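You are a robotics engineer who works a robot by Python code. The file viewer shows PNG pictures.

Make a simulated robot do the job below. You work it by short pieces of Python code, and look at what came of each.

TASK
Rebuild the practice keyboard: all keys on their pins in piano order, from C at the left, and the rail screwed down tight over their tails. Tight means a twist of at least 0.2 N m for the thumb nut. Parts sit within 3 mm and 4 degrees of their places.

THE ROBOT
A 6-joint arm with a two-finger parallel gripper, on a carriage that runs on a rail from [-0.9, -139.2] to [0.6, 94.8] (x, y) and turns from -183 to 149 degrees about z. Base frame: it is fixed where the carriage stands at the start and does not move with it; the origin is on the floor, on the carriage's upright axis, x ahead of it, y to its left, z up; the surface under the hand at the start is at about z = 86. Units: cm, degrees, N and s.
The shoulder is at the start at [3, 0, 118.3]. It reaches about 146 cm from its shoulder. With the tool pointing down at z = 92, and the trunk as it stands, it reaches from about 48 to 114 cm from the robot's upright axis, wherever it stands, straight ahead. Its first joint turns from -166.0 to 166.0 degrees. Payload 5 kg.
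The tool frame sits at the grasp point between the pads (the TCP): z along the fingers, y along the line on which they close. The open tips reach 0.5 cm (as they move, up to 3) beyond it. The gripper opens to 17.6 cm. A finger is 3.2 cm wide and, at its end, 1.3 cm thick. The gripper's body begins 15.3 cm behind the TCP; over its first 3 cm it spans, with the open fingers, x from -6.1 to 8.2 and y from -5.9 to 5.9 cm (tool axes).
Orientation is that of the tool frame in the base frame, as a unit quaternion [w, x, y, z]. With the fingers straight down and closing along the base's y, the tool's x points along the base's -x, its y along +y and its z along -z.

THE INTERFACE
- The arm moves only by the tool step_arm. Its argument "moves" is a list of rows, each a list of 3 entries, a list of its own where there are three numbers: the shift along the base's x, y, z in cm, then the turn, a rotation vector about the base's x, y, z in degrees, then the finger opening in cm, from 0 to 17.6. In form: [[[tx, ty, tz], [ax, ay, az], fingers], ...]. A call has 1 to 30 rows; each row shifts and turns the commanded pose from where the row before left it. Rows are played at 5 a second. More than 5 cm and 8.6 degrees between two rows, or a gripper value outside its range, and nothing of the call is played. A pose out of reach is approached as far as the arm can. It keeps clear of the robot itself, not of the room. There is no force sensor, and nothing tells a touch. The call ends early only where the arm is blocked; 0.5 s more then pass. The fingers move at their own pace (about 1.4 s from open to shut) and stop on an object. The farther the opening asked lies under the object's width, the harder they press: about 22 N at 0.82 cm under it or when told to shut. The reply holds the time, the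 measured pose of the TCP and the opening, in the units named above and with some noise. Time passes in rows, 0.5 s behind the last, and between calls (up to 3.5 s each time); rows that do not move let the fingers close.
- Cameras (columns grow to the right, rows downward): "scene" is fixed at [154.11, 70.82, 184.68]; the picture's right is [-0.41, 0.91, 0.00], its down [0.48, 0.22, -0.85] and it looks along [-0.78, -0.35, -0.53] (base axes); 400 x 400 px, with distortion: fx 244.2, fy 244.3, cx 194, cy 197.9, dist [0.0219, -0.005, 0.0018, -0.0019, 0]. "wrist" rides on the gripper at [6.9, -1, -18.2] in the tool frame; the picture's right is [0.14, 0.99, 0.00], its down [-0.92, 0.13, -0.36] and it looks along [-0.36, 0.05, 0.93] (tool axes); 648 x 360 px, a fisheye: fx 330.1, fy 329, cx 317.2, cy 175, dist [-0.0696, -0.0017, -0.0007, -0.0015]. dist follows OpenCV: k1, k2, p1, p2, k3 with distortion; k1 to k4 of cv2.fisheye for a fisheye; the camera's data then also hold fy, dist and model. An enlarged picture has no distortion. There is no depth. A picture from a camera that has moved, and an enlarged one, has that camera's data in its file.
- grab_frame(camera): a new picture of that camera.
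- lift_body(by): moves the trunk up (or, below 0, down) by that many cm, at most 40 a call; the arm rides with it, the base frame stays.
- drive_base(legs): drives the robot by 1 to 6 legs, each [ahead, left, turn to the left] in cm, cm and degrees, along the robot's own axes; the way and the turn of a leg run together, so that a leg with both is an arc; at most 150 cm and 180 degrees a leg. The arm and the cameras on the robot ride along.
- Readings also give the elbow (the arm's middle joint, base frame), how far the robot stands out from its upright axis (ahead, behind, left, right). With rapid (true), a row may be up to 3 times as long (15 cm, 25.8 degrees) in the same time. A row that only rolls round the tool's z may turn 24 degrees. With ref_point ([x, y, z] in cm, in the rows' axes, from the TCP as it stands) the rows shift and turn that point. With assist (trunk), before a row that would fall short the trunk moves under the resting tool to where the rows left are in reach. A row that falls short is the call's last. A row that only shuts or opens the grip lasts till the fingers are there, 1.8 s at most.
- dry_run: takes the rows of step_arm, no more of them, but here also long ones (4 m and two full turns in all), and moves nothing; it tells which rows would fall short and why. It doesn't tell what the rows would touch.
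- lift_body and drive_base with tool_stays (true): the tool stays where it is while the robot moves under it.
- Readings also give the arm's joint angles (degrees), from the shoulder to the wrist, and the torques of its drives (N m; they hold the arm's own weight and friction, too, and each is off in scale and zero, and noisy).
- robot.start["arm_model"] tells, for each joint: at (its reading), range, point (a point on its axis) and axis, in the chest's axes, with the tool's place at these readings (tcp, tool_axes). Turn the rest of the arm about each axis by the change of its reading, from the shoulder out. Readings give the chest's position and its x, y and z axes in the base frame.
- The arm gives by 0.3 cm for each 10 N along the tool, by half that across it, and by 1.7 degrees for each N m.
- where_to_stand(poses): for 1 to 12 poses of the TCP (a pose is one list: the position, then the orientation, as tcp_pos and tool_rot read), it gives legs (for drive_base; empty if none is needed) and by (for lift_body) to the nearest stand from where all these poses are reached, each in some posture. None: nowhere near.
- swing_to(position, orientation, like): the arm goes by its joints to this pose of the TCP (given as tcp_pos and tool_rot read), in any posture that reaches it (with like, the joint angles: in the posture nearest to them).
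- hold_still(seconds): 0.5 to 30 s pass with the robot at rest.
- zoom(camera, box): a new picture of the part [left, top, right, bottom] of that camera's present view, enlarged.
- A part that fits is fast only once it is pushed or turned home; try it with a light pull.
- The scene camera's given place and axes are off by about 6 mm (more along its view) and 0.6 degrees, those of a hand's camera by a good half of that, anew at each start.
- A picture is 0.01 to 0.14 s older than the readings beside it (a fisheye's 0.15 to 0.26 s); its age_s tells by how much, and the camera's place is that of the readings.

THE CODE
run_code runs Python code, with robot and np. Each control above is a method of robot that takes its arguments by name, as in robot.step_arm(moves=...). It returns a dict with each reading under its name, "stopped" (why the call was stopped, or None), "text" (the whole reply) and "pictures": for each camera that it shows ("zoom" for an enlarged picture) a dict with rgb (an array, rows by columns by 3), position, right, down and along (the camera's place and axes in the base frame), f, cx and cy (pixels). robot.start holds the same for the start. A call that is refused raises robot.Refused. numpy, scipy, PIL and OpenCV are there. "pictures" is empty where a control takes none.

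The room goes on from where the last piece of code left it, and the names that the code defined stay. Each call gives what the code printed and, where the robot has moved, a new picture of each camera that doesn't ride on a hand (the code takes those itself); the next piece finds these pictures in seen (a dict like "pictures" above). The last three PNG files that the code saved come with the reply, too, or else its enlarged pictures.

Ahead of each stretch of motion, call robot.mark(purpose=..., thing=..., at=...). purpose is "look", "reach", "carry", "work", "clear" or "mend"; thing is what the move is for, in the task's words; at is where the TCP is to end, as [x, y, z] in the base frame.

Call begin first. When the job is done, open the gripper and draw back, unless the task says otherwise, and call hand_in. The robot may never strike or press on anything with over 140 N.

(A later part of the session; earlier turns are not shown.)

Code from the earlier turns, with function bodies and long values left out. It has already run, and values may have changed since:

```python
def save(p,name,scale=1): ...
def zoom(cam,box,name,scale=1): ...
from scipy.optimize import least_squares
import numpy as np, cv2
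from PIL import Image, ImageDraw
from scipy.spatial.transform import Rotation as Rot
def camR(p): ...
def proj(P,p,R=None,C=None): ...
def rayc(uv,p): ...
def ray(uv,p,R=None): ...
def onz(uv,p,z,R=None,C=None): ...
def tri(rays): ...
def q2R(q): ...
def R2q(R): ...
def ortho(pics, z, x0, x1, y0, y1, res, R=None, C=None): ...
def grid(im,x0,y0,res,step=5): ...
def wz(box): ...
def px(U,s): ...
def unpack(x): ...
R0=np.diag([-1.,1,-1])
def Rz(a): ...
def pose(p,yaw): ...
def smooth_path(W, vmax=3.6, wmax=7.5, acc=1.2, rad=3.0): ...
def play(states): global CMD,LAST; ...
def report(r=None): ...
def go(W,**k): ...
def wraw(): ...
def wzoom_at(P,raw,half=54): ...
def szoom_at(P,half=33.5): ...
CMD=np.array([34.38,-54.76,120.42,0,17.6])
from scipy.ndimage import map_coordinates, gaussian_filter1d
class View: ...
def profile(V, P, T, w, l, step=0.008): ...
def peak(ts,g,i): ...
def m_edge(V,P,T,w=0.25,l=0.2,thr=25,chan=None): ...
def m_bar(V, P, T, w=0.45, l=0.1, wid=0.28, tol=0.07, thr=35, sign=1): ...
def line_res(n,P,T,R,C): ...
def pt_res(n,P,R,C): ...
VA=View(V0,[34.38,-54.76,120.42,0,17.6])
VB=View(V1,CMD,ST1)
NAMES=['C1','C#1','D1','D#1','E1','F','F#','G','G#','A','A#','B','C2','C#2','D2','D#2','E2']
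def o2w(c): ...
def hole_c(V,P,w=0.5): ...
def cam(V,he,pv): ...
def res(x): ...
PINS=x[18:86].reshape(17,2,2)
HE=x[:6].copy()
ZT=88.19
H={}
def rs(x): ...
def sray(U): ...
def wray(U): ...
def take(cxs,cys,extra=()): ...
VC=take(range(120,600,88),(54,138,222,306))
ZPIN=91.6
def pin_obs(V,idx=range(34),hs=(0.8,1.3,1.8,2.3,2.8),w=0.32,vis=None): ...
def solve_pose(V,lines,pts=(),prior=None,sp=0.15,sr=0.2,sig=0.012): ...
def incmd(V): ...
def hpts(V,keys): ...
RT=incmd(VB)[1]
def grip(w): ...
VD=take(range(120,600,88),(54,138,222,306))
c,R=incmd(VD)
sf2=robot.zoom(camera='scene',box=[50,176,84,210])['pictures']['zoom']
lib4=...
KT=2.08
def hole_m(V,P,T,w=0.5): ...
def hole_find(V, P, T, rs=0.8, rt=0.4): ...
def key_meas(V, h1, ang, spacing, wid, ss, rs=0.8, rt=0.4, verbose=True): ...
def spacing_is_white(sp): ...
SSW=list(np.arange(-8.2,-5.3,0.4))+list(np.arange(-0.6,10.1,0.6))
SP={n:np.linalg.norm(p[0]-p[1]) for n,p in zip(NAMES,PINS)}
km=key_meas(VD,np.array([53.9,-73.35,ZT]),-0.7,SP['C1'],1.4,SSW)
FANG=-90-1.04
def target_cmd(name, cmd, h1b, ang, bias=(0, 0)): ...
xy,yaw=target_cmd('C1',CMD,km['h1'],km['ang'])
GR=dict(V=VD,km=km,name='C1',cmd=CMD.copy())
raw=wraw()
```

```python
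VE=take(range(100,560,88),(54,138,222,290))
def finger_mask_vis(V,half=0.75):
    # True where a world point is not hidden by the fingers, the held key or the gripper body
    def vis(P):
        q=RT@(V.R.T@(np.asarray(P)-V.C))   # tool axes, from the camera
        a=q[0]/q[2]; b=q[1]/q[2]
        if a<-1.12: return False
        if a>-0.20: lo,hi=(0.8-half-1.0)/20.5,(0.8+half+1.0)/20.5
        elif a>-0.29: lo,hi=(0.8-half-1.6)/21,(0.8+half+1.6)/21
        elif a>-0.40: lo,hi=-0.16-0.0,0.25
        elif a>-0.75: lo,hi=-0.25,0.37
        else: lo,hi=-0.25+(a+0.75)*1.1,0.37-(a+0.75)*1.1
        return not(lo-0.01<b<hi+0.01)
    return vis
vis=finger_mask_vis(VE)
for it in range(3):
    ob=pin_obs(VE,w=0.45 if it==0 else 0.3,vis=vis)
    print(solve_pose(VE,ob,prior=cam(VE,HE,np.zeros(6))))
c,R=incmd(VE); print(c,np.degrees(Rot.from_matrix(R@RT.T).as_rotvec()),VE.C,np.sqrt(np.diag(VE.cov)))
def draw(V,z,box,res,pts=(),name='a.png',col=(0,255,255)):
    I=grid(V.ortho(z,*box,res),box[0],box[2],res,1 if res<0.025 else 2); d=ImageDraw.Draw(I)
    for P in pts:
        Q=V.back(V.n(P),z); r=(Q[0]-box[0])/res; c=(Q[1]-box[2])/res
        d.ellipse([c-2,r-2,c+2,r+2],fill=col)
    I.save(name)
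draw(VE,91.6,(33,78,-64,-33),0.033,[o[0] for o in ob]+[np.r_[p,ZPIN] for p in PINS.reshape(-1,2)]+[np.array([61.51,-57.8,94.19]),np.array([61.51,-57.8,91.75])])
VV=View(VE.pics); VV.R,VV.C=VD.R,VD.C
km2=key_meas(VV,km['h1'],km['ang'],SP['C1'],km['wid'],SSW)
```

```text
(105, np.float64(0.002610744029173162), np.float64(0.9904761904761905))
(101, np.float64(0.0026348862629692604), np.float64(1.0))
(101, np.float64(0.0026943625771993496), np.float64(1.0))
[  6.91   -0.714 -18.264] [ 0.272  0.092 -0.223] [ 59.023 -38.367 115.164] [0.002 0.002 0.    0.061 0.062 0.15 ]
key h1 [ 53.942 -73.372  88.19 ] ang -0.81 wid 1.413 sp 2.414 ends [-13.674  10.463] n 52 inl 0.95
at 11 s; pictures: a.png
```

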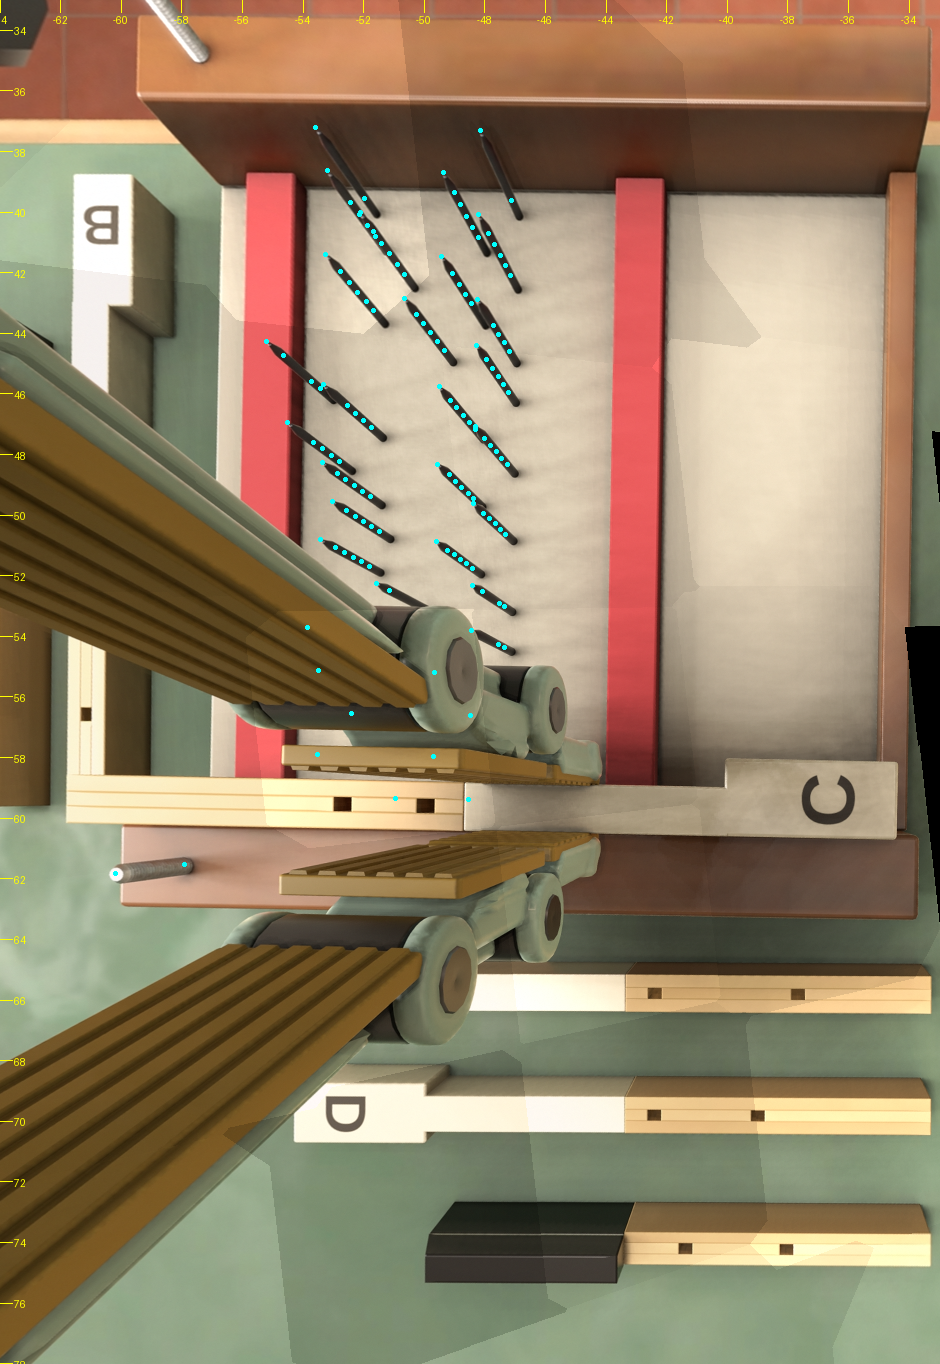

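```python
def held_world(V,Vg,km,name):
    # key measured in the grip view's world -> present world
    Rr=V.R@Vg.R.T
    f=lambda P: V.C+Rr@(P-Vg.C)
    T=Rr@km['T']; up=Rr@np.array([0,0,1.])
    h1=f(km['h1']); 
    return dict(h1=h1,h1b=h1-up*KT,T=T,up=up,ang=np.degrees(np.arctan2(T[1],T[0])))
def hover_err(V,Vg,km,name):
    k=held_world(V,Vg,km,name); p=PINS[NAMES.index(name)]
    e1=k['h1b'][:2]-p[0]; e2=(k['h1b']+k['T']*SP[name])[:2]-p[1]
    J=np.zeros((3,6)); d=k['h1b']-V.C; J[:,:3]=-np.array([[0,-d[2],d[1]],[d[2],0,-d[0]],[-d[1],d[0],0]]); J[:,3:]=np.eye(3)
    print('err front',e1,'rear',e2,'yaw err %.2f'%(k['ang']-FANG),'bottom z %.2f'%k['h1b'][2],'tilt',np.degrees(k['up'][:2]),'sd',np.sqrt(np.diag(J@V.cov@J.T)))
    return k
k=hover_err(VE,VD,km2,'C1')
xy,yaw=target_cmd('C1',CMD,k['h1b'],k['ang']); print(xy,yaw,CMD)
for P in ([60.35,-37,91.7],[60.3,-57,91.7],[60.2,-59,91.7]):
    m=m_edge(VE,np.array(P),[0,1,0],w=0.25); print(None if m is None else VE.back(m,91.7))
for V in (VA,VB):
  for y in (-58,-52,-46,-40,-35):
    m=m_edge(V,np.array([60.3+(y+59)*0.018,y,91.7]),[0,1,0],w=0.25); print(None if m is None else V.back(m,91.7))
```

```text
err front [ 0.108 -0.038] rear [ 0.109 -0.038] yaw err -0.07 bottom z 92.37 tilt [ 0.111 -0.213] sd [0.008 0.013 0.152]
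[ 59.449 -45.256] -91.37107456003767 [ 59.563 -45.293  96.9   -91.439   0.   ]
[ 60.162 -37.001  91.7  ]
[ 60.229 -56.997  91.7  ]
[ 60.189 -59.     91.7  ]
[ 60.367 -58.001  91.7  ]
[ 60.309 -52.004  91.7  ]
[ 60.393 -46.014  91.7  ]
[ 60.492 -40.023  91.7  ]
[ 60.58  -35.031  91.7  ]
[ 60.201 -58.033  91.7  ]
[ 60.301 -52.049  91.7  ]
[ 60.366 -46.085  91.7  ]
[ 60.439 -40.125  91.7  ]
[ 60.502 -35.163  91.7  ]
at 11 s; pictures: none, as the robot has not moved
```

```python
def lower(xy,yaw,z,first=0.3,v=0.6):
    S=[[xy[0],xy[1],CMD[2]-first,yaw,CMD[4]]]
    n=int(np.ceil((S[0][2]-z)/v)); 
    for zz in np.linspace(S[0][2],z,n+1)[1:]: S.append([xy[0],xy[1],zz,yaw,CMD[4]])
    r=play(S); report(); return r
lower(xy,yaw,95.15)
VF=take(range(100,560,88),(54,138,222,290))
vis=finger_mask_vis(VF)
for it in range(3):
    ob=pin_obs(VF,w=0.45 if it==0 else 0.3,vis=vis); st=solve_pose(VF,ob,prior=cam(VF,HE,np.zeros(6)))
print(st); c,R=incmd(VF); print(c,np.degrees(Rot.from_matrix(R@RT.T).as_rotvec()),VF.C)
VV=View(VF.pics); VV.R,VV.C=VD.R,VD.C
km3=key_meas(VV,km['h1'],km['ang'],SP['C1'],km['wid'],SSW)
k=hover_err(VF,VD,km3,'C1')
draw(VF,k['h1'][2],(54,65,-61,-33),0.021)
save(szoom_at([59,-48,92],20),'s.png',2.5)
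```

```text
t 12.1 cmd [ 59.449 -45.256  95.15  -91.371   0.   ] tcp-cmd [-0.069 -0.114  0.2  ] roterr [0.246 0.24  0.074] w 1.41 tq [0.36, -55.03, -0.61, -12.79, -0.3, -0.1, 0.07] chest z 118.32
(97, np.float64(0.002412768937100296), np.float64(1.0))
[  6.968  -0.785 -18.383] [ 0.058 -0.009 -0.226] [ 58.831 -38.271 113.533]
key h1 [ 53.943 -73.336  88.19 ] ang -0.77 wid 1.483 sp 2.413 ends [-13.674     nan] n 52 inl 0.78
err front [0.05  0.016] rear [0.056 0.016] yaw err 0.04 bottom z 90.76 tilt [-0.101 -0.107] sd [0.006 0.012 0.153]
at 12 s; pictures: scene, a.png, s.png
```

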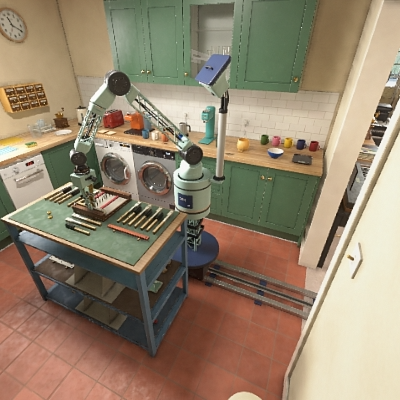

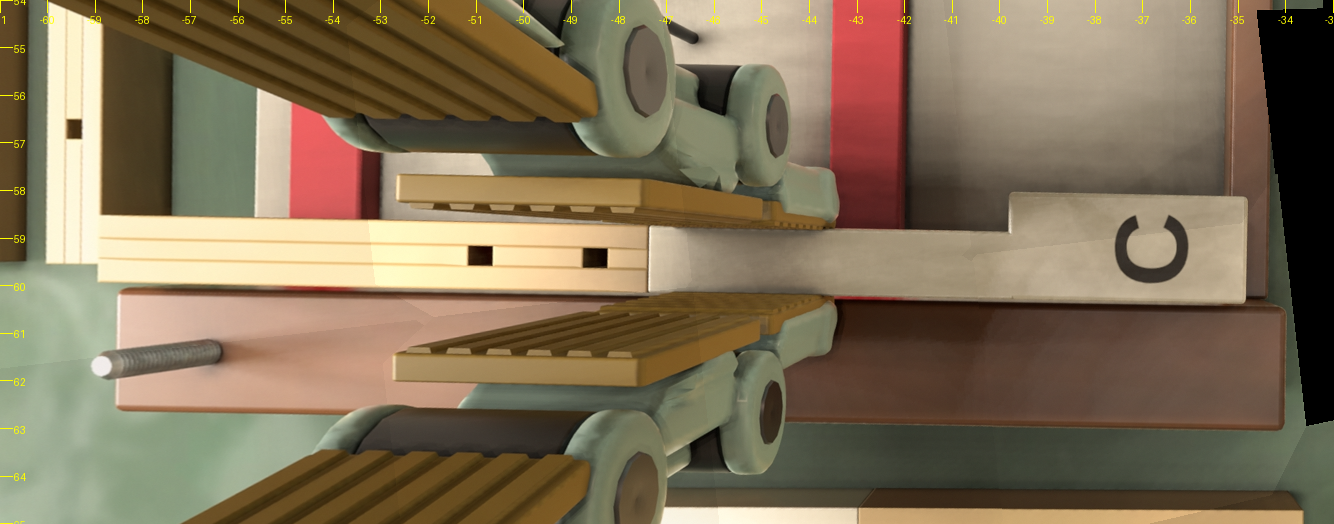

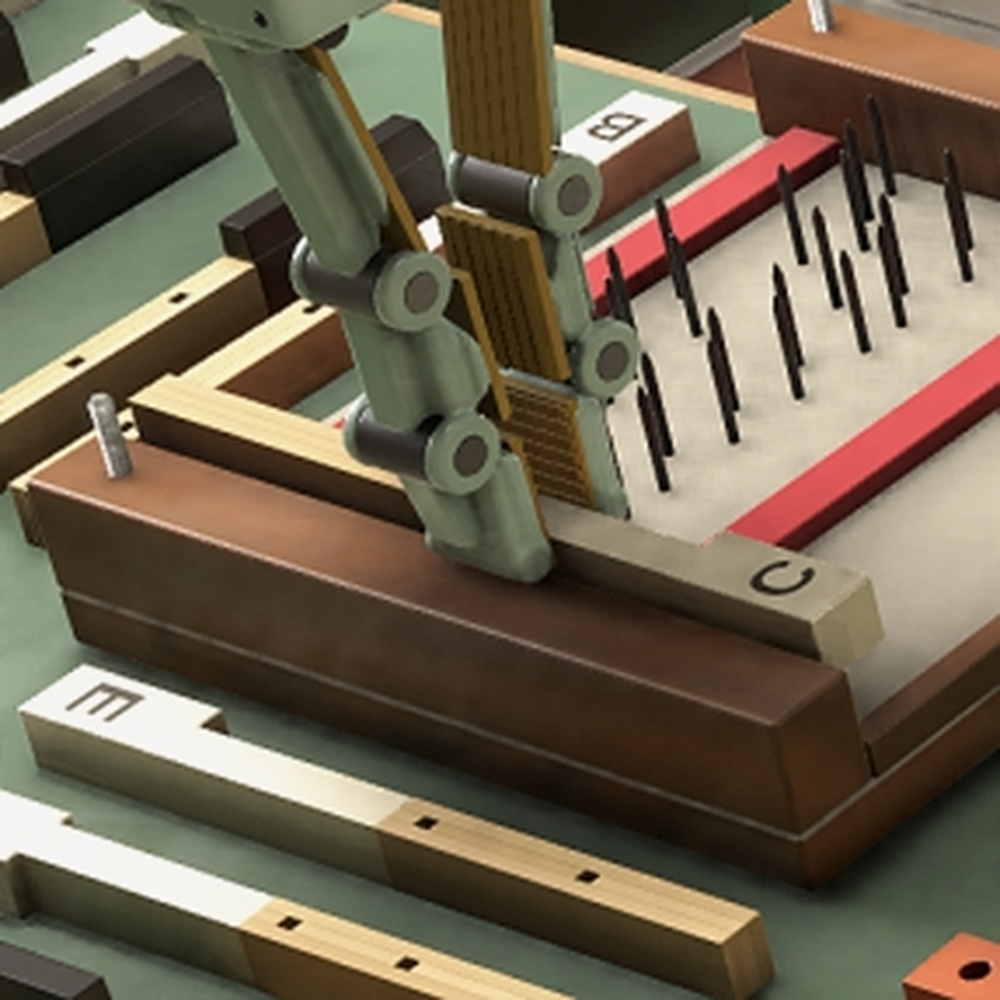

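```python
robot.mark(purpose='clear',thing='C key',at=[float(v) for v in CMD[:3]])
grip(2.6)
VG=take(range(100,560,88),(54,138,222,290))
vis=finger_mask_vis(VG,1.4)
for it in range(3):
    ob=pin_obs(VG,w=0.45 if it==0 else 0.3,vis=vis); st=solve_pose(VG,ob,prior=cam(VG,HE,np.zeros(6)))
print(st,VG.C)
draw(VG,90.95,(54,65,-61,-33),0.021)
save(szoom_at([59,-48,92],20),'s.png',2.5)
```

```text
t 13.1 cmd [ 59.449 -45.256  95.15  -91.371   2.6  ] tcp-cmd [-0.129 -0.134  0.23 ] roterr [ 0.162 -0.002  0.074] w 2.57 tq [1.19, -54.33, -0.78, -13.89, -0.08, -0.13, -0.11] chest z 118.32
(93, np.float64(0.00290920990405219), np.float64(0.978494623655914)) [ 58.787 -38.226 113.744]
at 13 s; pictures: scene, a.png, s.png
```

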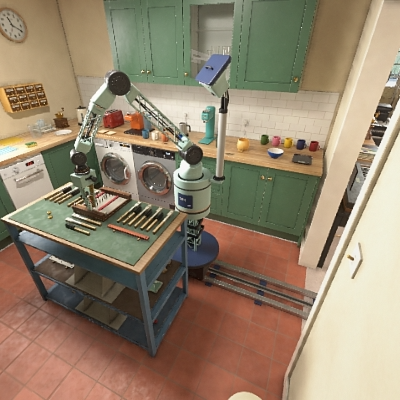

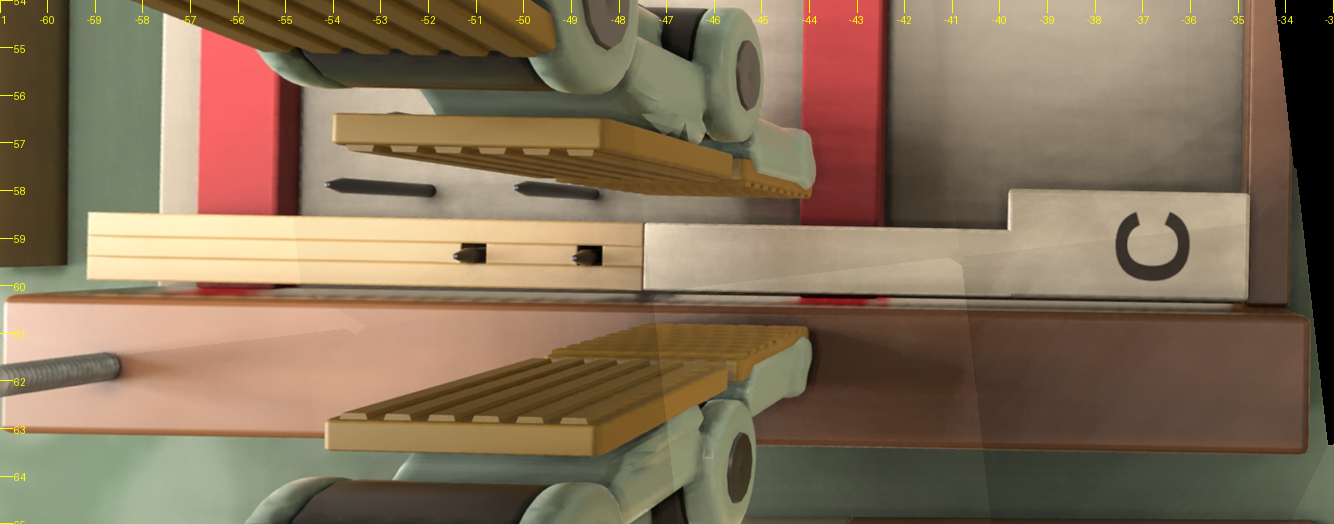

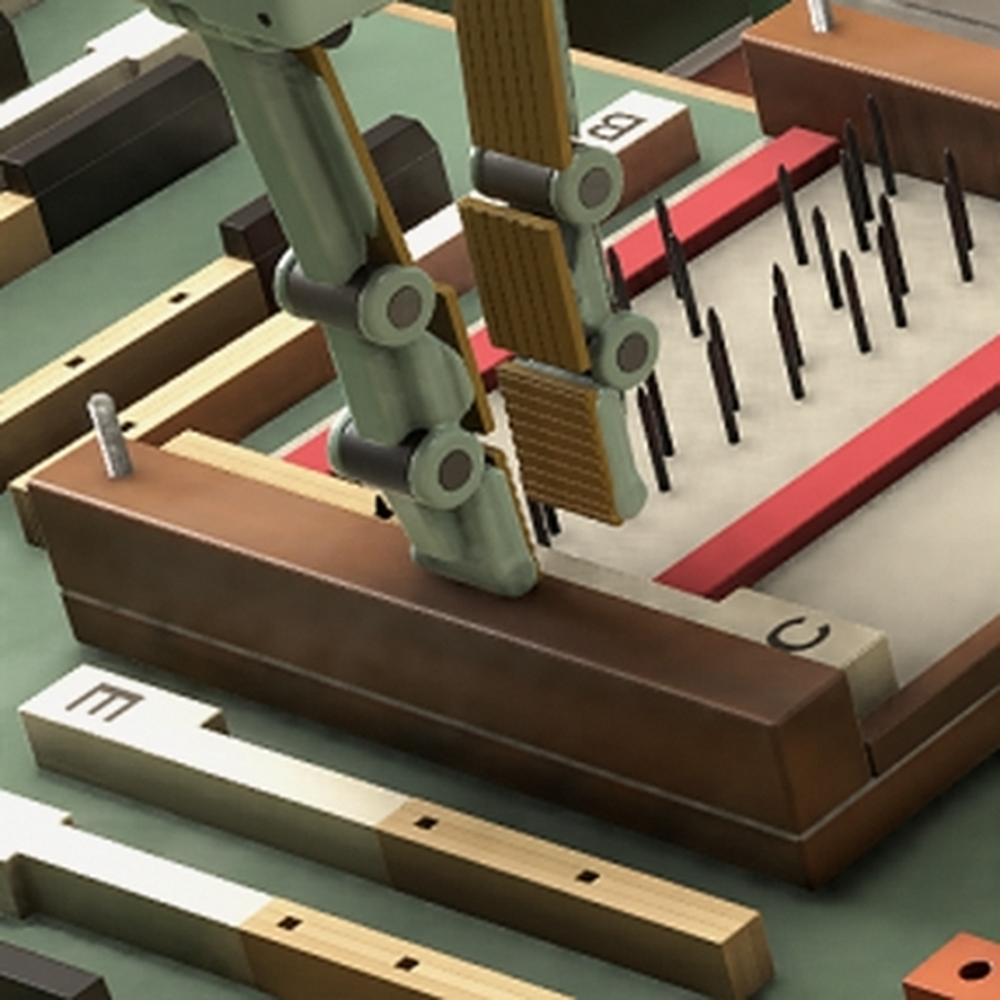

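```python
lib5='''
def m_tip(V,P,zlow=None,dbg=False):
    P=np.array(P,float); d=P-V.C; d/=np.linalg.norm(d)
    U=np.array([0,0,1.])-d*d[2]; sn=np.linalg.norm(U)
    if sn<0.42: return None
    U/=sn; N=np.cross(U,d); st=0.008
    if (P-V.C)@V.R[:,2]<3: return None
    us=np.arange(-0.6*sn-0.12,0.12,0.012); ts=np.arange(-0.34,0.341,st)
    im=V.sample(V.n(P+us[:,None,None]*U+ts[None,:,None]*N))
    if im is None: return None
    y=gaussian_filter1d(im[...,0]*0.6+im[...,1]*0.4,1.0,axis=1); rows=[]
    for u,r in zip(us,y):
        i=12+int(np.argmin(r[12:-12])); dk=r[i]
        bl=r[:i].max(); br=r[i:].max()
        if min(bl,br)-dk<45: continue
        tl=(bl+dk)/2; tr=(br+dk)/2
        a=np.nonzero(r[:i]>tl)[0][-1]; b=i+np.nonzero(r[i:]>tr)[0][0]
        l=ts[a]+st*(r[a]-tl)/(r[a]-r[a+1]); rr=ts[b]-st*(r[b]-tr)/(r[b]-r[b-1])
        rows.append((u,rr-l,(rr+l)/2))
    if len(rows)<8: return None
    rows=np.array(rows)
    if dbg: print(sn,rows)
    k=(rows[:,1]>0.125)&(rows[:,1]<0.262)
    if k.sum()<5: return None
    r=rows[k]; 
    if r[-1,0]-r[0,0]>0.42*sn+0.03 or r[:,2].std()>0.012: return None
    A=np.polyfit(r[:,0],r[:,1],1)
    if A[0]>-0.3 or np.std(np.polyval(A,r[:,0])-r[:,1])>0.012: return None
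    u=(0.19-A[1])/A[0]
    return V.n(P+u*U+r[:,2].mean()*N),A[0]*sn,sn
'''
open('lib5.py','w').write(lib5); exec(lib5)
for V in (VB,VC,VD,VE,VF,VG):
    vis=finger_mask_vis(V,1.4 if V in(VB,VC,VG) else 0.75); zs=[]
    for p in PINS.reshape(-1,2):
        P=np.r_[p,ZPIN]
        if not vis(P): continue
        m=m_tip(V,P)
        if m is None: continue
        d=np.r_[m[0],1]@V.R.T; k=((P-V.C)[:2]@d[:2])/(d[:2]@d[:2]); Q=V.C+k*d
        zs.append((Q[2],np.linalg.norm(Q[:2]-p),m[1],m[2]))
    zs=np.array(zs); print(len(zs),np.median(zs,0),np.std(zs,0),'cmd z',V.cmd[2],'cam z',V.C[2])
print(zs)
```

```text
28 [91.383  0.001 -0.453  0.702] [0.028 0.002 0.035 0.04 ] cmd z 98.0 cam z 116.23594719669582
21 [91.372  0.002 -0.445  0.814] [0.068 0.01  0.038 0.035] cmd z 90.7 cam z 108.8461523650139
22 [91.421  0.002 -0.451  0.82 ] [0.02  0.002 0.045 0.031] cmd z 90.7 cam z 108.8683865428036
14 [91.331  0.002 -0.467  0.598] [0.024 0.002 0.015 0.069] cmd z 96.9 cam z 115.16354530670269
14 [91.082  0.002 -0.473  0.624] [0.025 0.002 0.013 0.068] cmd z 95.15 cam z 113.5334134916672
11 [91.619  0.003 -0.469  0.64 ] [0.02  0.002 0.008 0.056] cmd z 95.15 cam z 113.74399352325717
[[91.649  0.001 -0.469  0.53 ]
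 [91.619  0.003 -0.461  0.619]
 [91.644  0.001 -0.473  0.571]
 [91.613  0.002 -0.455  0.64 ]
 [91.64   0.004 -0.478  0.614]
 [91.639  0.002 -0.457  0.621]
 [91.596  0.005 -0.454  0.71 ]
 [91.61   0.002 -0.473  0.674]
 [91.621  0.003 -0.469  0.682]
 [91.583  0.006 -0.465  0.72 ]
 [91.611  0.005 -0.47   0.691]]
at 13 s; pictures: none, as the robot has not moved
```

```python
VIEWS=[VA,VB,VC,VD,VE,VF,VG]
ZTIP=91.38
def tip_obs(V,vis,idx=range(34)):
    o=[]
    for i in idx:
        P=np.r_[PINS.reshape(-1,2)[i],ZPIN]
        if not vis(P): continue
        m=m_tip(V,P)
        if m is not None: o.append((np.r_[P[:2],ZTIP],m[0],i))
    return o
OB=[]
for V in VIEWS:
    vis=(lambda P:True) if V is VA else finger_mask_vis(V,1.6 if V in(VB,VC,VG) else 0.75)
    L=[]
    for i in range(34):
        if V is VG and i<2: continue
        L+=[(i,o[2]) for o in pin_obs(V,[i],w=0.3,vis=vis)]
    Tp=[(o[2],o[1]) for o in tip_obs(V,vis)]
    OB.append((np.array([l[0] for l in L]),np.array([l[1] for l in L]),np.array([t[0] for t in Tp],int),np.array([t[1] for t in Tp]).reshape(-1,2)))
    print(len(L),len(Tp))
# table holes seen in several views
HO={k:H[k].copy() for k in ('b1','bb1','G1','G2','bbb1','bbb2','E1','E2')}
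HO.update(B1=np.array([49.22,-64.55,ZT]),B2=np.array([56.14,-64.58,ZT]),fE1=np.array([66.77,-43.0,ZT]),fE2=np.array([66.79,-37.59,ZT]),fD1=np.array([71.4,-43.05,ZT]),fD2=np.array([71.4,-39.13,ZT]),fb1=np.array([76.4,-41.9,ZT]),fb2=np.array([76.4,-38.1,ZT]))
hk=list(HO); HOB=[]
for vi,V in enumerate(VIEWS):
    vis=(lambda P:True) if V is VA else finger_mask_vis(V,1.6 if V in(VB,VC,VG) else 0.75); got=[]
    for j,k in enumerate(hk):
        P=HO[k]
        if (P-V.C)@V.R[:,2]<5 or not vis(P): continue
        h=hole_find(V,P,[0,1,0] if k[0]=='f' else [1,0,0],0.35,0.35)
        if h is not None: HOB.append((vi,j,V.n(h))); got.append(k)
    print(vi,got)
hv=np.array([o[0] for o in HOB]);hj=np.array([o[1] for o in HOB]);hn=np.array([o[2] for o in HOB])
nv=len(VIEWS); CT0=np.array([7.0,-0.81,-18.25])
def unp(x):
    ct=x[:3]; Rt=Rot.from_rotvec(x[3:6]).as_matrix()@RT; pv=x[6:6+6*nv].reshape(nv,6); o=6+6*nv
    pins=x[o:o+68].reshape(34,2); zt=x[o+68]; zk=x[o+69]; hs=x[o+70:].reshape(-1,2)
    cs=[]
    for V,p in zip(VIEWS,pv):
        T=Rz(V.cmd[3])@R0; cs.append((Rot.from_rotvec(p[:3]).as_matrix()@T@Rt,V.cmd[:3]+T@ct+p[3:]))
    return ct,Rt,pv,pins,zt,zk,hs,cs
def res(x):
    ct,Rt,pv,pins,zt,zk,hs,cs=unp(x); r=[]
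    for vi,((R,C),ob) in enumerate(zip(cs,OB)):
        sg=2.0 if vi==0 else 1.0
        r.append(line_res(ob[1],np.c_[pins[ob[0]],np.full(len(ob[0]),89.)],np.array([0,0,1.]),R,C)/0.008/sg)
        r.append(pt_res(ob[3],np.c_[pins[ob[2]],np.full(len(ob[2]),zt)],R,C).ravel()/0.015/sg)
        k=hv==vi; r.append(pt_res(hn[k],np.c_[hs[hj[k]],np.full(k.sum(),zk)],R,C).ravel()/0.012/sg)
    r+=[(pv[:,:3]/np.radians(.15)).ravel(),(pv[:,3:]/0.08).ravel(),(ct-CT0)/0.3,[(zk-ZT)/0.01],(hs-np.array([HO[k][:2] for k in hk])).ravel()/2]
    return np.concatenate(r)
x0=np.r_[CT0,np.zeros(3),np.zeros(6*nv),PINS.ravel(),ZTIP,ZT,np.ravel([HO[k][:2] for k in hk])]
s=least_squares(res,x0,loss='soft_l1',x_scale='jac'); s=least_squares(res,s.x,loss='cauchy',f_scale=2,x_scale='jac')
ct,Rt,pv,pins,zt,zk,hs,cs=unp(s.x)
print('ct',ct,np.degrees(s.x[3:6]),'zt',zt,zk,'med',np.median(np.abs(s.fun)),np.mean(np.abs(s.fun)>3))
for V,p,c in zip(VIEWS,pv,cs): print(np.degrees(p[:3]),p[3:],c[1], None if V.st is None else np.array(V.st['tcp_pos'])-V.cmd[:3])
print((pins-PINS.reshape(-1,2))[::3].T)
for k,h in zip(hk,hs): print(k,h)
```

```text
162 15
163 28
150 21
151 22
101 14
97 14
93 11
0 ['b1', 'B1', 'B2', 'fE1', 'fE2', 'fD1', 'fD2', 'fb1', 'fb2']
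1 ['b1', 'bb1', 'G1', 'G2', 'bbb1', 'bbb2', 'E1', 'E2', 'B1', 'B2']
2 ['G1', 'G2', 'bbb1', 'bbb2', 'E1', 'E2']
3 ['b1', 'G1', 'G2', 'bbb1', 'bbb2', 'E1', 'E2', 'B1', 'B2']
4 ['fE1', 'fE2', 'fD1', 'fD2', 'fb1', 'fb2']
5 ['fE1', 'fE2', 'fD1', 'fD2', 'fb1', 'fb2']
6 ['fE1', 'fE2', 'fD1', 'fD2', 'fb1', 'fb2']
ct [  7.057  -0.761 -18.075] [ 0.129 -0.27  -0.16 ] zt 91.41929759655082 88.19017929638814 med 0.12908156590341058 0.00815418828762046
[ 0.01  -0.069  0.001] [-0.011 -0.001 -0.076] [ 27.312 -55.522 138.419] None
[ 0.361  0.199 -0.12 ] [ 0.061 -0.015 -0.008] [ 45.304 -73.676 116.067] [-0.09  0.1   0.06]
[ 0.112 -0.026 -0.045] [-0.066  0.017 -0.048] [ 39.297 -73.204 108.727] [-0.11  0.09  0.05]
[0.121 0.07  0.166] [ 0.01  -0.004 -0.047] [ 43.638 -73.836 108.728] [-0.04 -0.03  0.07]
[0.067 0.404 0.012] [ 0.068 -0.046  0.03 ] [ 59.048 -38.265 115.005] [-0.053 -0.047  0.06 ]
[-0.041  0.209  0.017] [0.    0.007 0.402] [ 58.858 -38.175 113.627] [-0.069 -0.114  0.2  ]
[-0.172  0.083 -0.009] [-0.058  0.037  0.077] [ 58.8   -38.145 113.302] [-0.129 -0.134  0.23 ]
[[-0.102 -0.086 -0.077 -0.062 -0.054 -0.043 -0.035 -0.027 -0.018 -0.01   0.005  0.006]
 [ 0.042  0.072  0.05   0.076  0.047  0.072  0.037  0.077  0.034  0.076  0.044  0.074]]
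b1 [ 50.374 -68.39 ]
bb1 [ 50.331 -77.176]
G1 [ 49.11  -81.464]
G2 [ 53.755 -81.487]
bbb1 [ 50.283 -85.964]
bbb2 [ 54.081 -85.984]
E1 [ 49.062 -90.777]
E2 [ 54.453 -90.805]
B1 [ 49.196 -64.405]
B2 [ 56.088 -64.443]
fE1 [ 66.584 -43.008]
fE2 [ 66.623 -37.629]
fD1 [ 71.148 -43.029]
fD2 [ 71.167 -39.14 ]
fb1 [ 76.135 -41.857]
fb2 [ 76.163 -38.073]
at 13 s; pictures: none, as the robot has not moved
```

```python
PINS=pins.reshape(17,2,2).copy(); ZTIP=zt; CT=ct.copy(); RT=Rt.copy(); ZPIN=91.62
for V,c in zip(VIEWS,cs): V.R,V.C=c
for k,h in zip(hk,hs): HO[k]=np.r_[h,ZT]
SP={n:np.linalg.norm(p[0]-p[1]) for n,p in zip(NAMES,PINS)}; print(SP)
d=(PINS[:,1]-PINS[:,0]); FANG=float(np.degrees(np.arctan2(d[:,1].sum(),d[:,0].sum()))); print('FANG',FANG, np.degrees(np.arctan2(*(PINS[0,0]-PINS[16,0])[::-1])))
KT=2.03
def spacing_is_white(sp): return abs(sp-3.8)>0.04
km=key_meas(VD,np.array([53.85,-73.2,ZT]),-0.7,SP['C1'],1.4,SSW)
Pf=km['h1']-3.2*km['T']
FC=RT@(VD.R.T@(Pf-VD.C)); TD=RT@(VD.R.T@km['T']); print('finger centre from camera, tool axes',FC,'dir',TD, 'vs cmd',CT+FC)
TF=np.array([np.cos(np.radians(FANG)),np.sin(np.radians(FANG)),0]);NF=np.cross([0,0,1.],TF)
for z in (90.9,):
    e=[(VG.back(m_edge(VG,np.r_[PINS[0,0],z]+TF*s,NF,w=0.3),z)-np.r_[PINS[0,0],z])@TF for s in(-13.6,10.4)]
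    print(e,'top z',VG.C[2]-(VG.C[2]-z)*23.99/(e[1]-e[0]))
```

```text
{'C1': np.float64(2.4040718865727624), 'C#1': np.float64(3.7950183603225653), 'D1': np.float64(3.895305007763652), 'D#1': np.float64(3.790230375417124), 'E1': np.float64(5.393686857243338), 'F': np.float64(3.1440058784198737), 'F#': np.float64(3.7930493440052295), 'G': np.float64(4.637803029992977), 'G#': np.float64(3.7928318096938853), 'A': np.float64(6.133044823931947), 'A#': np.float64(3.795475913669579), 'B': np.float64(6.8887460588588425), 'C2': np.float64(2.395249974741711), 'C#2': np.float64(3.7931621594898144), 'D2': np.float64(3.8987732518846947), 'D#2': np.float64(3.7868794068442155), 'E2': np.float64(5.3876265559803125)}
FANG -90.98029790234814 -0.9588384257383056
key h1 [ 53.872 -73.208  88.19 ] ang -0.75 wid 1.400 sp 2.401 ends [-13.577  10.403] n 52 inl 1.00
finger centre from camera, tool axes [-7.047  0.755 20.53 ] dir [-1.     0.005 -0.001] vs cmd [ 0.01  -0.006  2.455]
[np.float64(-13.603519458290966), np.float64(10.45709877111182)] top z 90.96574971611949
at 13 s; pictures: none, as the robot has not moved
```

```python
lib6='''
ZS=90.97; TIPOFF=3.33; DELTA=0.29
def prior_cam(cmd):
    T=Rz(cmd[3])@R0; return T@RT,cmd[:3]+T@CT
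def take(cxs=range(100,560,88),cys=(54,138,222,290),extra=()):
    ps=[wz([cx-54,cy-54,cx+54,cy+54]) for cx in cxs for cy in cys]+[wz(b) for b in extra]
    V=View(ps,CMD,dict(LAST)); V.R,V.C=prior_cam(CMD); return V
def keywid(n): return 1.2 if '#' in n else (1.4 if n[0] in 'CEFB' else 1.17)
def hidden(P,C):
    # by keys that are in the frame already
    for n in PLACED:
        top=ZS; o=np.r_[PINS[NAMES.index(n),0],0]
        for z in np.arange(P[2]+0.0,ZS+(1.2 if '#' in n else 0.1),0.15):
            Q=P+(C-P)*(z-P[2])/(C[2]-P[2])-o; s=Q@TF; t=Q@NF
            if z>ZS+0.1 and s>-2.0: continue
            if abs(t)<keywid(n)/2+0.3 and -14<s<10.7: return True
    return False
def locate(V,half=0.75,skip=(),holes=True,verbose=True):
    fv=finger_mask_vis(V,half); pr=prior_cam(V.cmd)
    ok=lambda P:(P-V.C)@V.R[:,2]>5 and fv(P)
    idx=[i for i in range(34) if NAMES[i//2] not in skip]
    for it in range(3):
        L=pin_obs(V,idx,hs=(0.8,1.4,2.0,2.5,2.9),w=0.45 if it==0 else 0.3,vis=lambda P:ok(P) and not hidden(P,V.C))
        Tp=[o[:2] for o in tip_obs(V,lambda P:ok(P) and not hidden(P-[0,0,.4],V.C),idx)]
        Hs=[]
        if holes:
            for k,(P,T) in LM.items():
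                if ok(P):
                    h=hole_find(V,P,T,0.3,0.3)
                    if h is not None: Hs.append((P,V.n(h)))
        st=solve_pose(V,L,Tp+Hs,prior=pr,sp=0.1,sr=0.2)
    if verbose: print('locate',len(L),len(Tp),len(Hs),'res %.4f inl %.2f'%st[1:],'off',V.C-pr[1],np.degrees(Rot.from_matrix(V.R@pr[0].T).as_rotvec()))
    return V
def go(W,settle=1,**k):
    S=list(smooth_path([CMD]+[np.array(w,float) for w in W],**k))
    # the opening changes in one step, where the way to its waypoint begins
    ws=sorted(set([CMD[4]]+[w[4] for w in W]))
    S+= [S[-1].copy() for i in range(settle)]
    r=play(S); report(); return r
'''
open('lib6.py','w').write(lib6); exec(lib6)
PLACED=['C1']
LM={k:(HO[k],np.array([0,1.,0]) if k[0]=='f' else np.array([1.,0,0])) for k in HO}
robot.mark(purpose='reach',thing='D key',at=[71.13,-46.23,90.7])
go([[60.5,-45.35,97.2,-91.3,2.6],[69,-46.05,96.5,-90.7,2.6],[71.13,-46.23,93.2,-90.6,2.6]],rad=2.5)
V1_=take(); locate(V1_,1.5)
robot.hold_still(seconds=0.5)
V2_=take(); locate(V2_,1.5)
save(wraw(),'w.png',2)
```

```text
t 14.9 cmd [ 71.13 -46.23  93.2  -90.6    2.6 ] tcp-cmd [-0.14 -0.08  0.07] roterr [ 0.164  0.323 -0.129] w 2.58 tq [-0.04, -63.79, -0.4, -14.07, -0.21, 0.07, -0.06] chest z 118.32
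locate 95 17 5 res 0.0021 inl 0.99 off [ 0.148 -0.068  0.16 ] [ 0.114  0.828 -0.242]
locate 89 17 5 res 0.0021 inl 0.97 off [ 0.008  0.006 -0.058] [-0.081  0.263 -0.251]
at 15 s; pictures: scene, w.png
```

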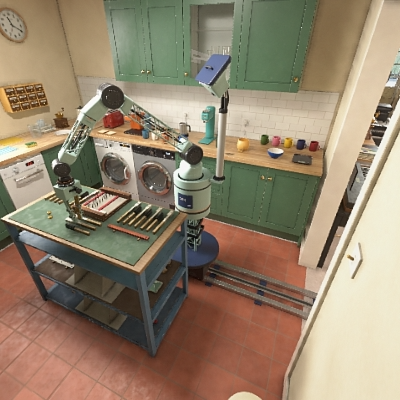

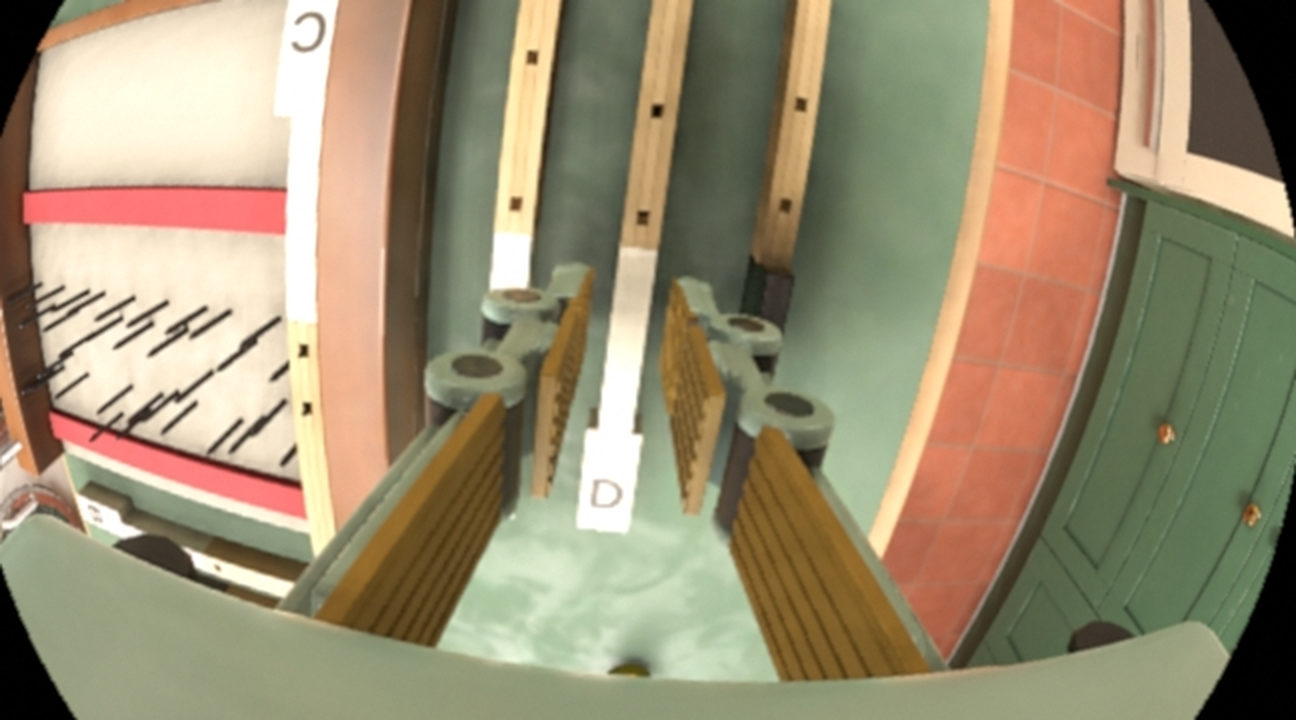

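```python
lib7='''
def settle():
    global LAST
    LAST=robot.hold_still(seconds=0.5)
def go(W,**k):
    S=list(smooth_path([CMD]+[np.array(w,float) for w in W],**k))
    r=play(S); settle(); report(); return r
def grip(w):
    s=CMD.copy(); s[4]=w; r=play([s]); settle(); report(); return r
def lower(xy,yaw,z,first=0.3,v=0.6):
    S=[[xy[0],xy[1],CMD[2]-first,yaw,CMD[4]]]
    n=int(np.ceil((S[0][2]-z)/v))
    for zz in np.linspace(S[0][2],z,n+1)[1:]: S.append([xy[0],xy[1],zz,yaw,CMD[4]])
    r=play(S); settle(); report(); return r
def ss_for(name,side,held):
    if '#' in name:
        return list(np.arange(-0.9,8.9,0.5)) if side>0 else list(np.arange(-0.9,5.6,0.35))
    if side>0: return list(np.arange(-8.2,-5.3,0.4))+list(np.arange(-0.6,10.1,0.6))
    return list(np.arange(-0.8,6.9,0.45))+list(np.arange(-8.2,-5.6,0.4))
def pick_cmd(V,km,side,s=-3.2):
    # commanded pose that puts the fingers' centre on the key, from this view
    Rt=V.R@RT.T; yaw_now=np.degrees(np.arctan2(-Rt[1,0],-Rt[0,0]))
    fc=V.C+Rt@np.array([FC[0],FC[1],21.0])
    want=km['h1']+s*km['T']; dy=(km['ang']-DELTA+(0 if side>0 else 180)-yaw_now+180)%360-180
    return V.cmd[:2]+(want-fc)[:2],V.cmd[3]+dy
def drop_lm(P):
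    for k in [k for k,(Q,T) in LM.items() if np.linalg.norm((Q-P)[:2])<7.5 and abs(np.cross(T,Q-P)[2])<1.5]: LM.pop(k)
def descend_grip(name,V,km,side,z=90.75,s=-3.2):
    global GR
    xy,yaw=pick_cmd(V,km,side,s); print('pick corr',xy-CMD[:2],yaw-CMD[3])
    assert np.linalg.norm(xy-CMD[:2])<0.8 and abs(yaw-CMD[3])<3
    drop_lm(km['h1'])
    play(smooth_path([CMD,[xy[0],xy[1],CMD[2]-0.9,yaw,CMD[4]],[xy[0],xy[1],z,yaw,CMD[4]]],vmax=1.2,acc=0.6,rad=0.5).tolist()+[[xy[0],xy[1],z,yaw,CMD[4]]])
    grip(0.0)
    Vg=take(); locate(Vg,0.75)
    kg=key_meas(Vg,km['h1'],km['ang'],SP[name],km['wid'],ss_for(name,side,1),rs=0.5,rt=0.35)
    GR=dict(V=Vg,km=kg,name=name,cmd=CMD.copy(),side=side)
    return Vg,kg
def show_key(V,h1,name='a.png',half=4.5,res=0.021):
    T=h1[1]; P=h1[0]; z=P[2]; N=np.cross([0,0,1.],T)
    ss=np.arange(-15,12,res); ts=np.arange(-half,half,res)
    G=(P+ss[None,:,None]*T-ts[:,None,None]*N).reshape(-1,3); shp=(len(ts),len(ss))
    out=np.zeros(shp+(3,),np.uint8); best=np.full(shp,-1.0)
    for p in V.pics:
        uv=proj(G,p,V.R,V.C).reshape(shp+(2,)).astype(np.float32); h,w=p['rgb'].shape[:2]
        m=np.minimum(np.minimum(uv[...,0],w-1-uv[...,0]),np.minimum(uv[...,1],h-1-uv[...,1]))
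        k=(m>best)&(m>=0)
        if k.any(): out[k]=cv2.remap(np.asarray(p['rgb'],np.uint8),uv[...,0],uv[...,1],cv2.INTER_CUBIC)[k]; best[k]=m[k]
    if name: Image.fromarray(out).save(name)
    return out
'''
open('lib7.py','w').write(lib7); exec(lib7)
km=key_meas(V2_,HO['fD1'],89.7,SP['D1'],1.17,ss_for('D1',-1,0))
Vg,kg=descend_grip('D1',V2_,km,-1)
show_key(Vg,(kg['h1'],kg['T']));
```

```text
no hole 1
Traceback (most recent call last):
  File "code27", line 55, in <module>
    Vg,kg=descend_grip('D1',V2_,km,-1)
          ~~~~~~~~~~~~^^^^^^^^^^^^^^^^
TypeError: 'NoneType' object is not subscriptable
at 15 s; pictures: none, as the robot has not moved
```

```python
T=np.array([0,1.,0])
show_key(V2_,(HO['fD1'],T));
for rs,rt in ((0.8,0.4),(0.5,0.35),(0.3,0.3)):
    P=HO['fD1'];N=np.cross([0,0,1.],T)
    ss=np.arange(-rs-0.45,rs+0.45,.02); ts=np.arange(-rt-0.4,rt+0.4,.02)
    print(V2_.sample(V2_.n(P+ss[:,None,None]*T+ts[None,:,None]*N)) is None, hole_find(V2_,P,T,rs,rt))
```

```text
True None
True None
False [ 71.153 -43.031  88.19 ]
at 15 s; pictures: a.png
```

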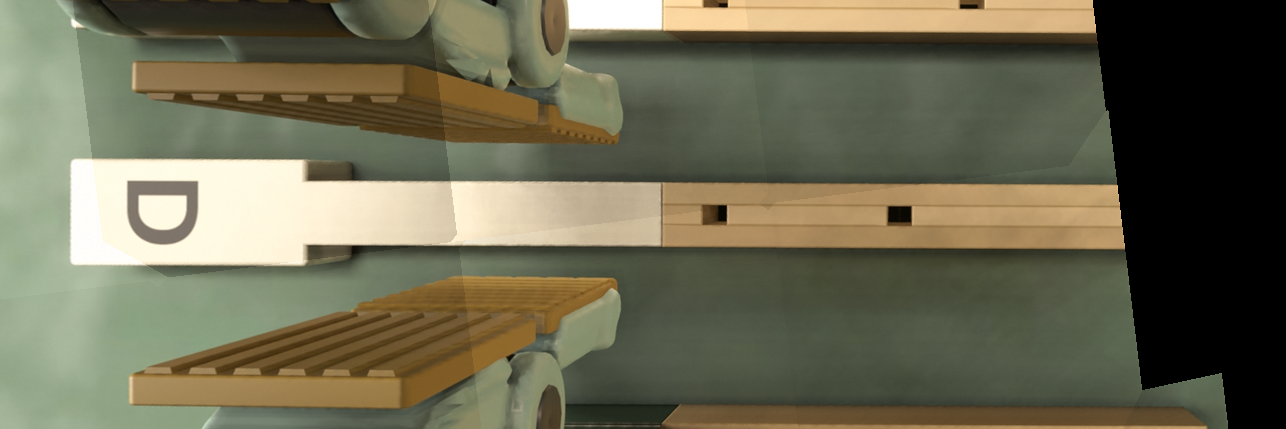

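```python
lib8='''
def _sample(s,n):
    b=s.pick(n,1)
    if b is not None:
        p,u,v=b
        return cv2.remap(np.asarray(p['rgb'],np.uint8),u.astype(np.float32),v.astype(np.float32),cv2.INTER_LINEAR).astype(float)
    return None
View.sample=_sample
def take(cxs=(100,188,262,368,452,540),cys=(54,138,222,290),extra=()):
    bs=[[cx-54,cy-54,cx+54,cy+54] for cx in cxs for cy in cys]+[[cx-54,cy-54,cx+54,cy+54] for cx,cy in((322,54),(318,104),(312,154),(306,204),(300,254),(294,300))]+list(extra)
    V=View([wz(b) for b in bs],CMD,dict(LAST)); V.R,V.C=prior_cam(CMD); return V
def keywid(n): return 1.13 if '#' in n else {'C':1.4,'D':1.35,'E':1.4,'F':1.38,'G':1.15,'A':1.15,'B':1.38}[n[0]]
'''
open('lib8.py','w').write(lib8); exec(lib8)
V2_=take(); locate(V2_,1.5)
km=key_meas(V2_,HO['fD1'],89.7,SP['D1'],keywid('D1'),ss_for('D1',-1,0))
Vg,kg=descend_grip('D1',V2_,km,-1)
show_key(Vg,(kg['h1'],kg['T']));
```

```text
locate 89 17 5 res 0.0021 inl 0.97 off [ 0.01   0.01  -0.063] [-0.091  0.27  -0.252]
key h1 [ 71.153 -43.037  88.19 ] ang 89.69 wid 1.346 sp 3.894 ends [-13.511     nan] n 50 inl 1.00
pick corr [0.131 0.009] 0.2510102820267548
t 18.0 cmd [ 71.261 -46.221  90.75  -90.349   0.   ] tcp-cmd [0.039 0.051 0.08 ] roterr [0.    0.162 0.025] w 1.38 tq [0.18, -63.89, -2.62, -13.52, 0.07, 0.12, 0.15] chest z 118.32
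locate 73 15 4 res 0.0011 inl 0.99 off [-0.015  0.049 -0.073] [-0.088  0.244 -0.007]
key h1 [ 71.172 -43.046  88.19 ] ang 89.74 wid 1.347 sp 3.906 ends [-13.51    nan] n 50 inl 0.98
at 18 s; pictures: scene, a.png
```

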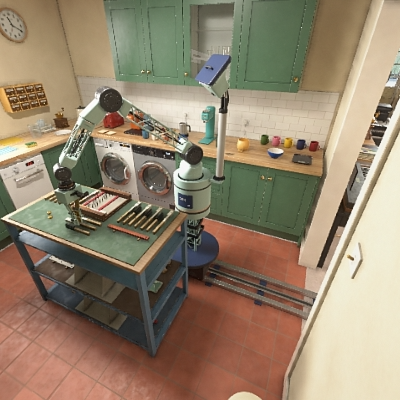

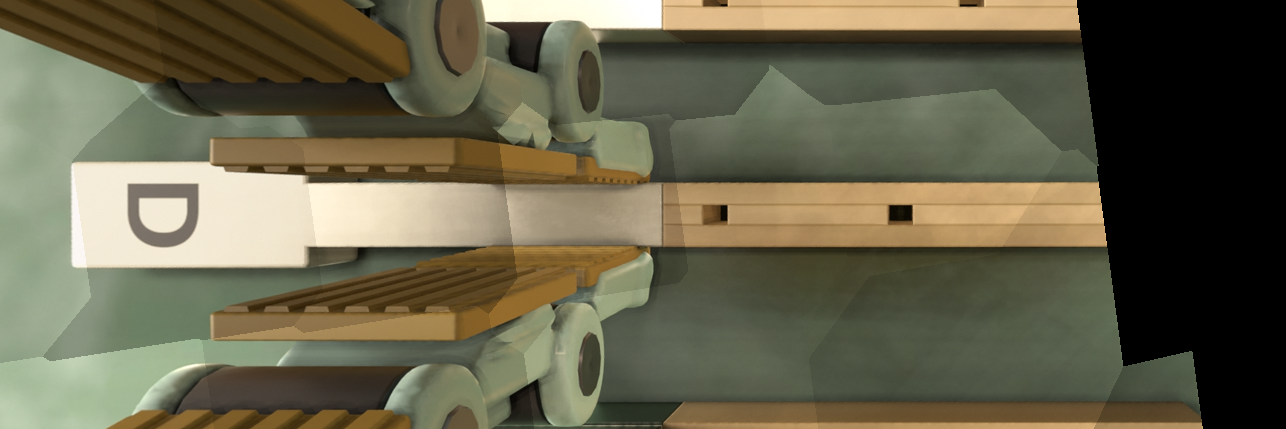

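```python
lib9='''
def target_cmd(name,cmd,h1b,ang,bias=(0,0),turn=None):
    p=PINS[NAMES.index(name)]; dy=(FANG-ang+180)%360-180
    if turn is not None and abs(dy)>90 and dy*turn<0: dy+=360*turn
    T=np.array([np.cos(np.radians(ang)),np.sin(np.radians(ang)),0]); mid=h1b+T*SP[name]/2
    off=Rz(dy)@(mid-cmd[:3]); xy=p.mean(0)+bias-off[:2]
    return xy,cmd[3]+dy
def label(name): return ('black key '+name[:2]) if '#' in name else name[0]+' key'
def carry(turn=None,lift=5.0,cruise=5.0,via=None):
    name=GR['name']; kg=GR['km']; Vg=GR['V']; c0=CMD.copy()
    # key pose relative to the commanded pose, free of this view's small tracking error
    Rp,Cp=prior_cam(c0); Rr=Rp@Vg.R.T
    h1=Cp+Rr@(kg['h1']-Vg.C); T=Rr@kg['T']; up=Rr@np.array([0,0,1.])
    xy,yaw=target_cmd(name,c0,h1-up*KT,np.degrees(np.arctan2(T[1],T[0])),turn=turn)
    xy=xy-OFFS.get(GR['side'],np.zeros(3))[:2]; yaw-=OFFS.get(GR['side'],np.zeros(3))[2]
    zh=c0[2]+(ZPIN+0.6-(ZT-KT)); GR['nom']=(xy.copy(),yaw)
    robot.mark(purpose='carry',thing=label(name),at=[float(xy[0]),float(xy[1]),float(zh-2.3)])
    a=np.r_[c0[:2],c0[3]]; b=np.r_[xy,yaw]; L=lambda t,z,u:[*(a+(b-a)*t)[:2],z,(a+(b-a)*u)[2],0]
    W=[L(0,c0[2]+lift,0),L(0.2,zh+cruise-1,0.17)]+([] if via is None else via)+[L(0.97,zh+cruise-1.5,0.96),L(1,zh,1)]
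    go(W,vmax=4.2,wmax=8.3,acc=1.5,rad=2.5)
def hover_check(show=True):
    name=GR['name']; Vg=GR['V']; kg=GR['km']
    V=take(); locate(V,0.75)
    VV=View(V.pics); VV.R,VV.C=Vg.R,Vg.C
    a=hole_find(VV,kg['h1'],kg['T'],0.4,0.3); b=hole_find(VV,kg['h1']+kg['T']*SP[name],kg['T'],0.4,0.3)
    VV=View(Vg.pics); VV.R,VV.C=Vg.R,Vg.C
    a0=hole_find(VV,kg['h1'],kg['T'],0.4,0.3); b0=hole_find(VV,kg['h1']+kg['T']*SP[name],kg['T'],0.4,0.3)
    sl=[None if (p is None or q is None) else (p-q)[:2] for p,q in((a,a0),(b,b0))]
    print('slip in hand',sl)
    k=hover_err(V,Vg,kg,name); k['slip']=max([np.linalg.norm(s) for s in sl if s is not None]+[0]) if any(s is not None for s in sl) else 9
    k['V']=V
    if show: k['im']=show_key(V,(k['h1'],k['T']),None)
    return k
def seat_check(name,half=1.4):
    V=take(); locate(V,half,skip=(name,))
    o=np.r_[PINS[NAMES.index(name),0],ZS]
    return V,show_key(V,(o,TF),None)
def stack(ims,name='a.png'): Image.fromarray(np.vstack(ims)).save(name)
'''
open('lib9.py','w').write(lib9); exec(lib9)
OFFS={}
carry(turn=+1)
k=hover_check(); stack([k['im']])
save(wraw(),'w.png',2)
```

```text
t 24.0 cmd [ 56.581 -45.279  96.81   88.921   0.   ] tcp-cmd [-0.211  0.019  0.04 ] roterr [-0.162  0.002 -0.055] w 1.38 tq [2.66, -53.7, -0.57, -13.22, -0.23, -0.33, -0.01] chest z 118.32
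locate 115 11 4 res 0.0030 inl 1.00 off [-0.107 -0.136 -0.127] [ 0.318  0.246 -0.303]
slip in hand [array([0.002, 0.02 ]), array([ 0.041, -0.002])]
err front [-0.184 -0.007] rear [-0.203 -0.007] yaw err -0.30 bottom z 92.19 tilt [ 0.491 -0.235] sd [0.005 0.004 0.007]
at 24 s; pictures: scene, a.png, w.png
```

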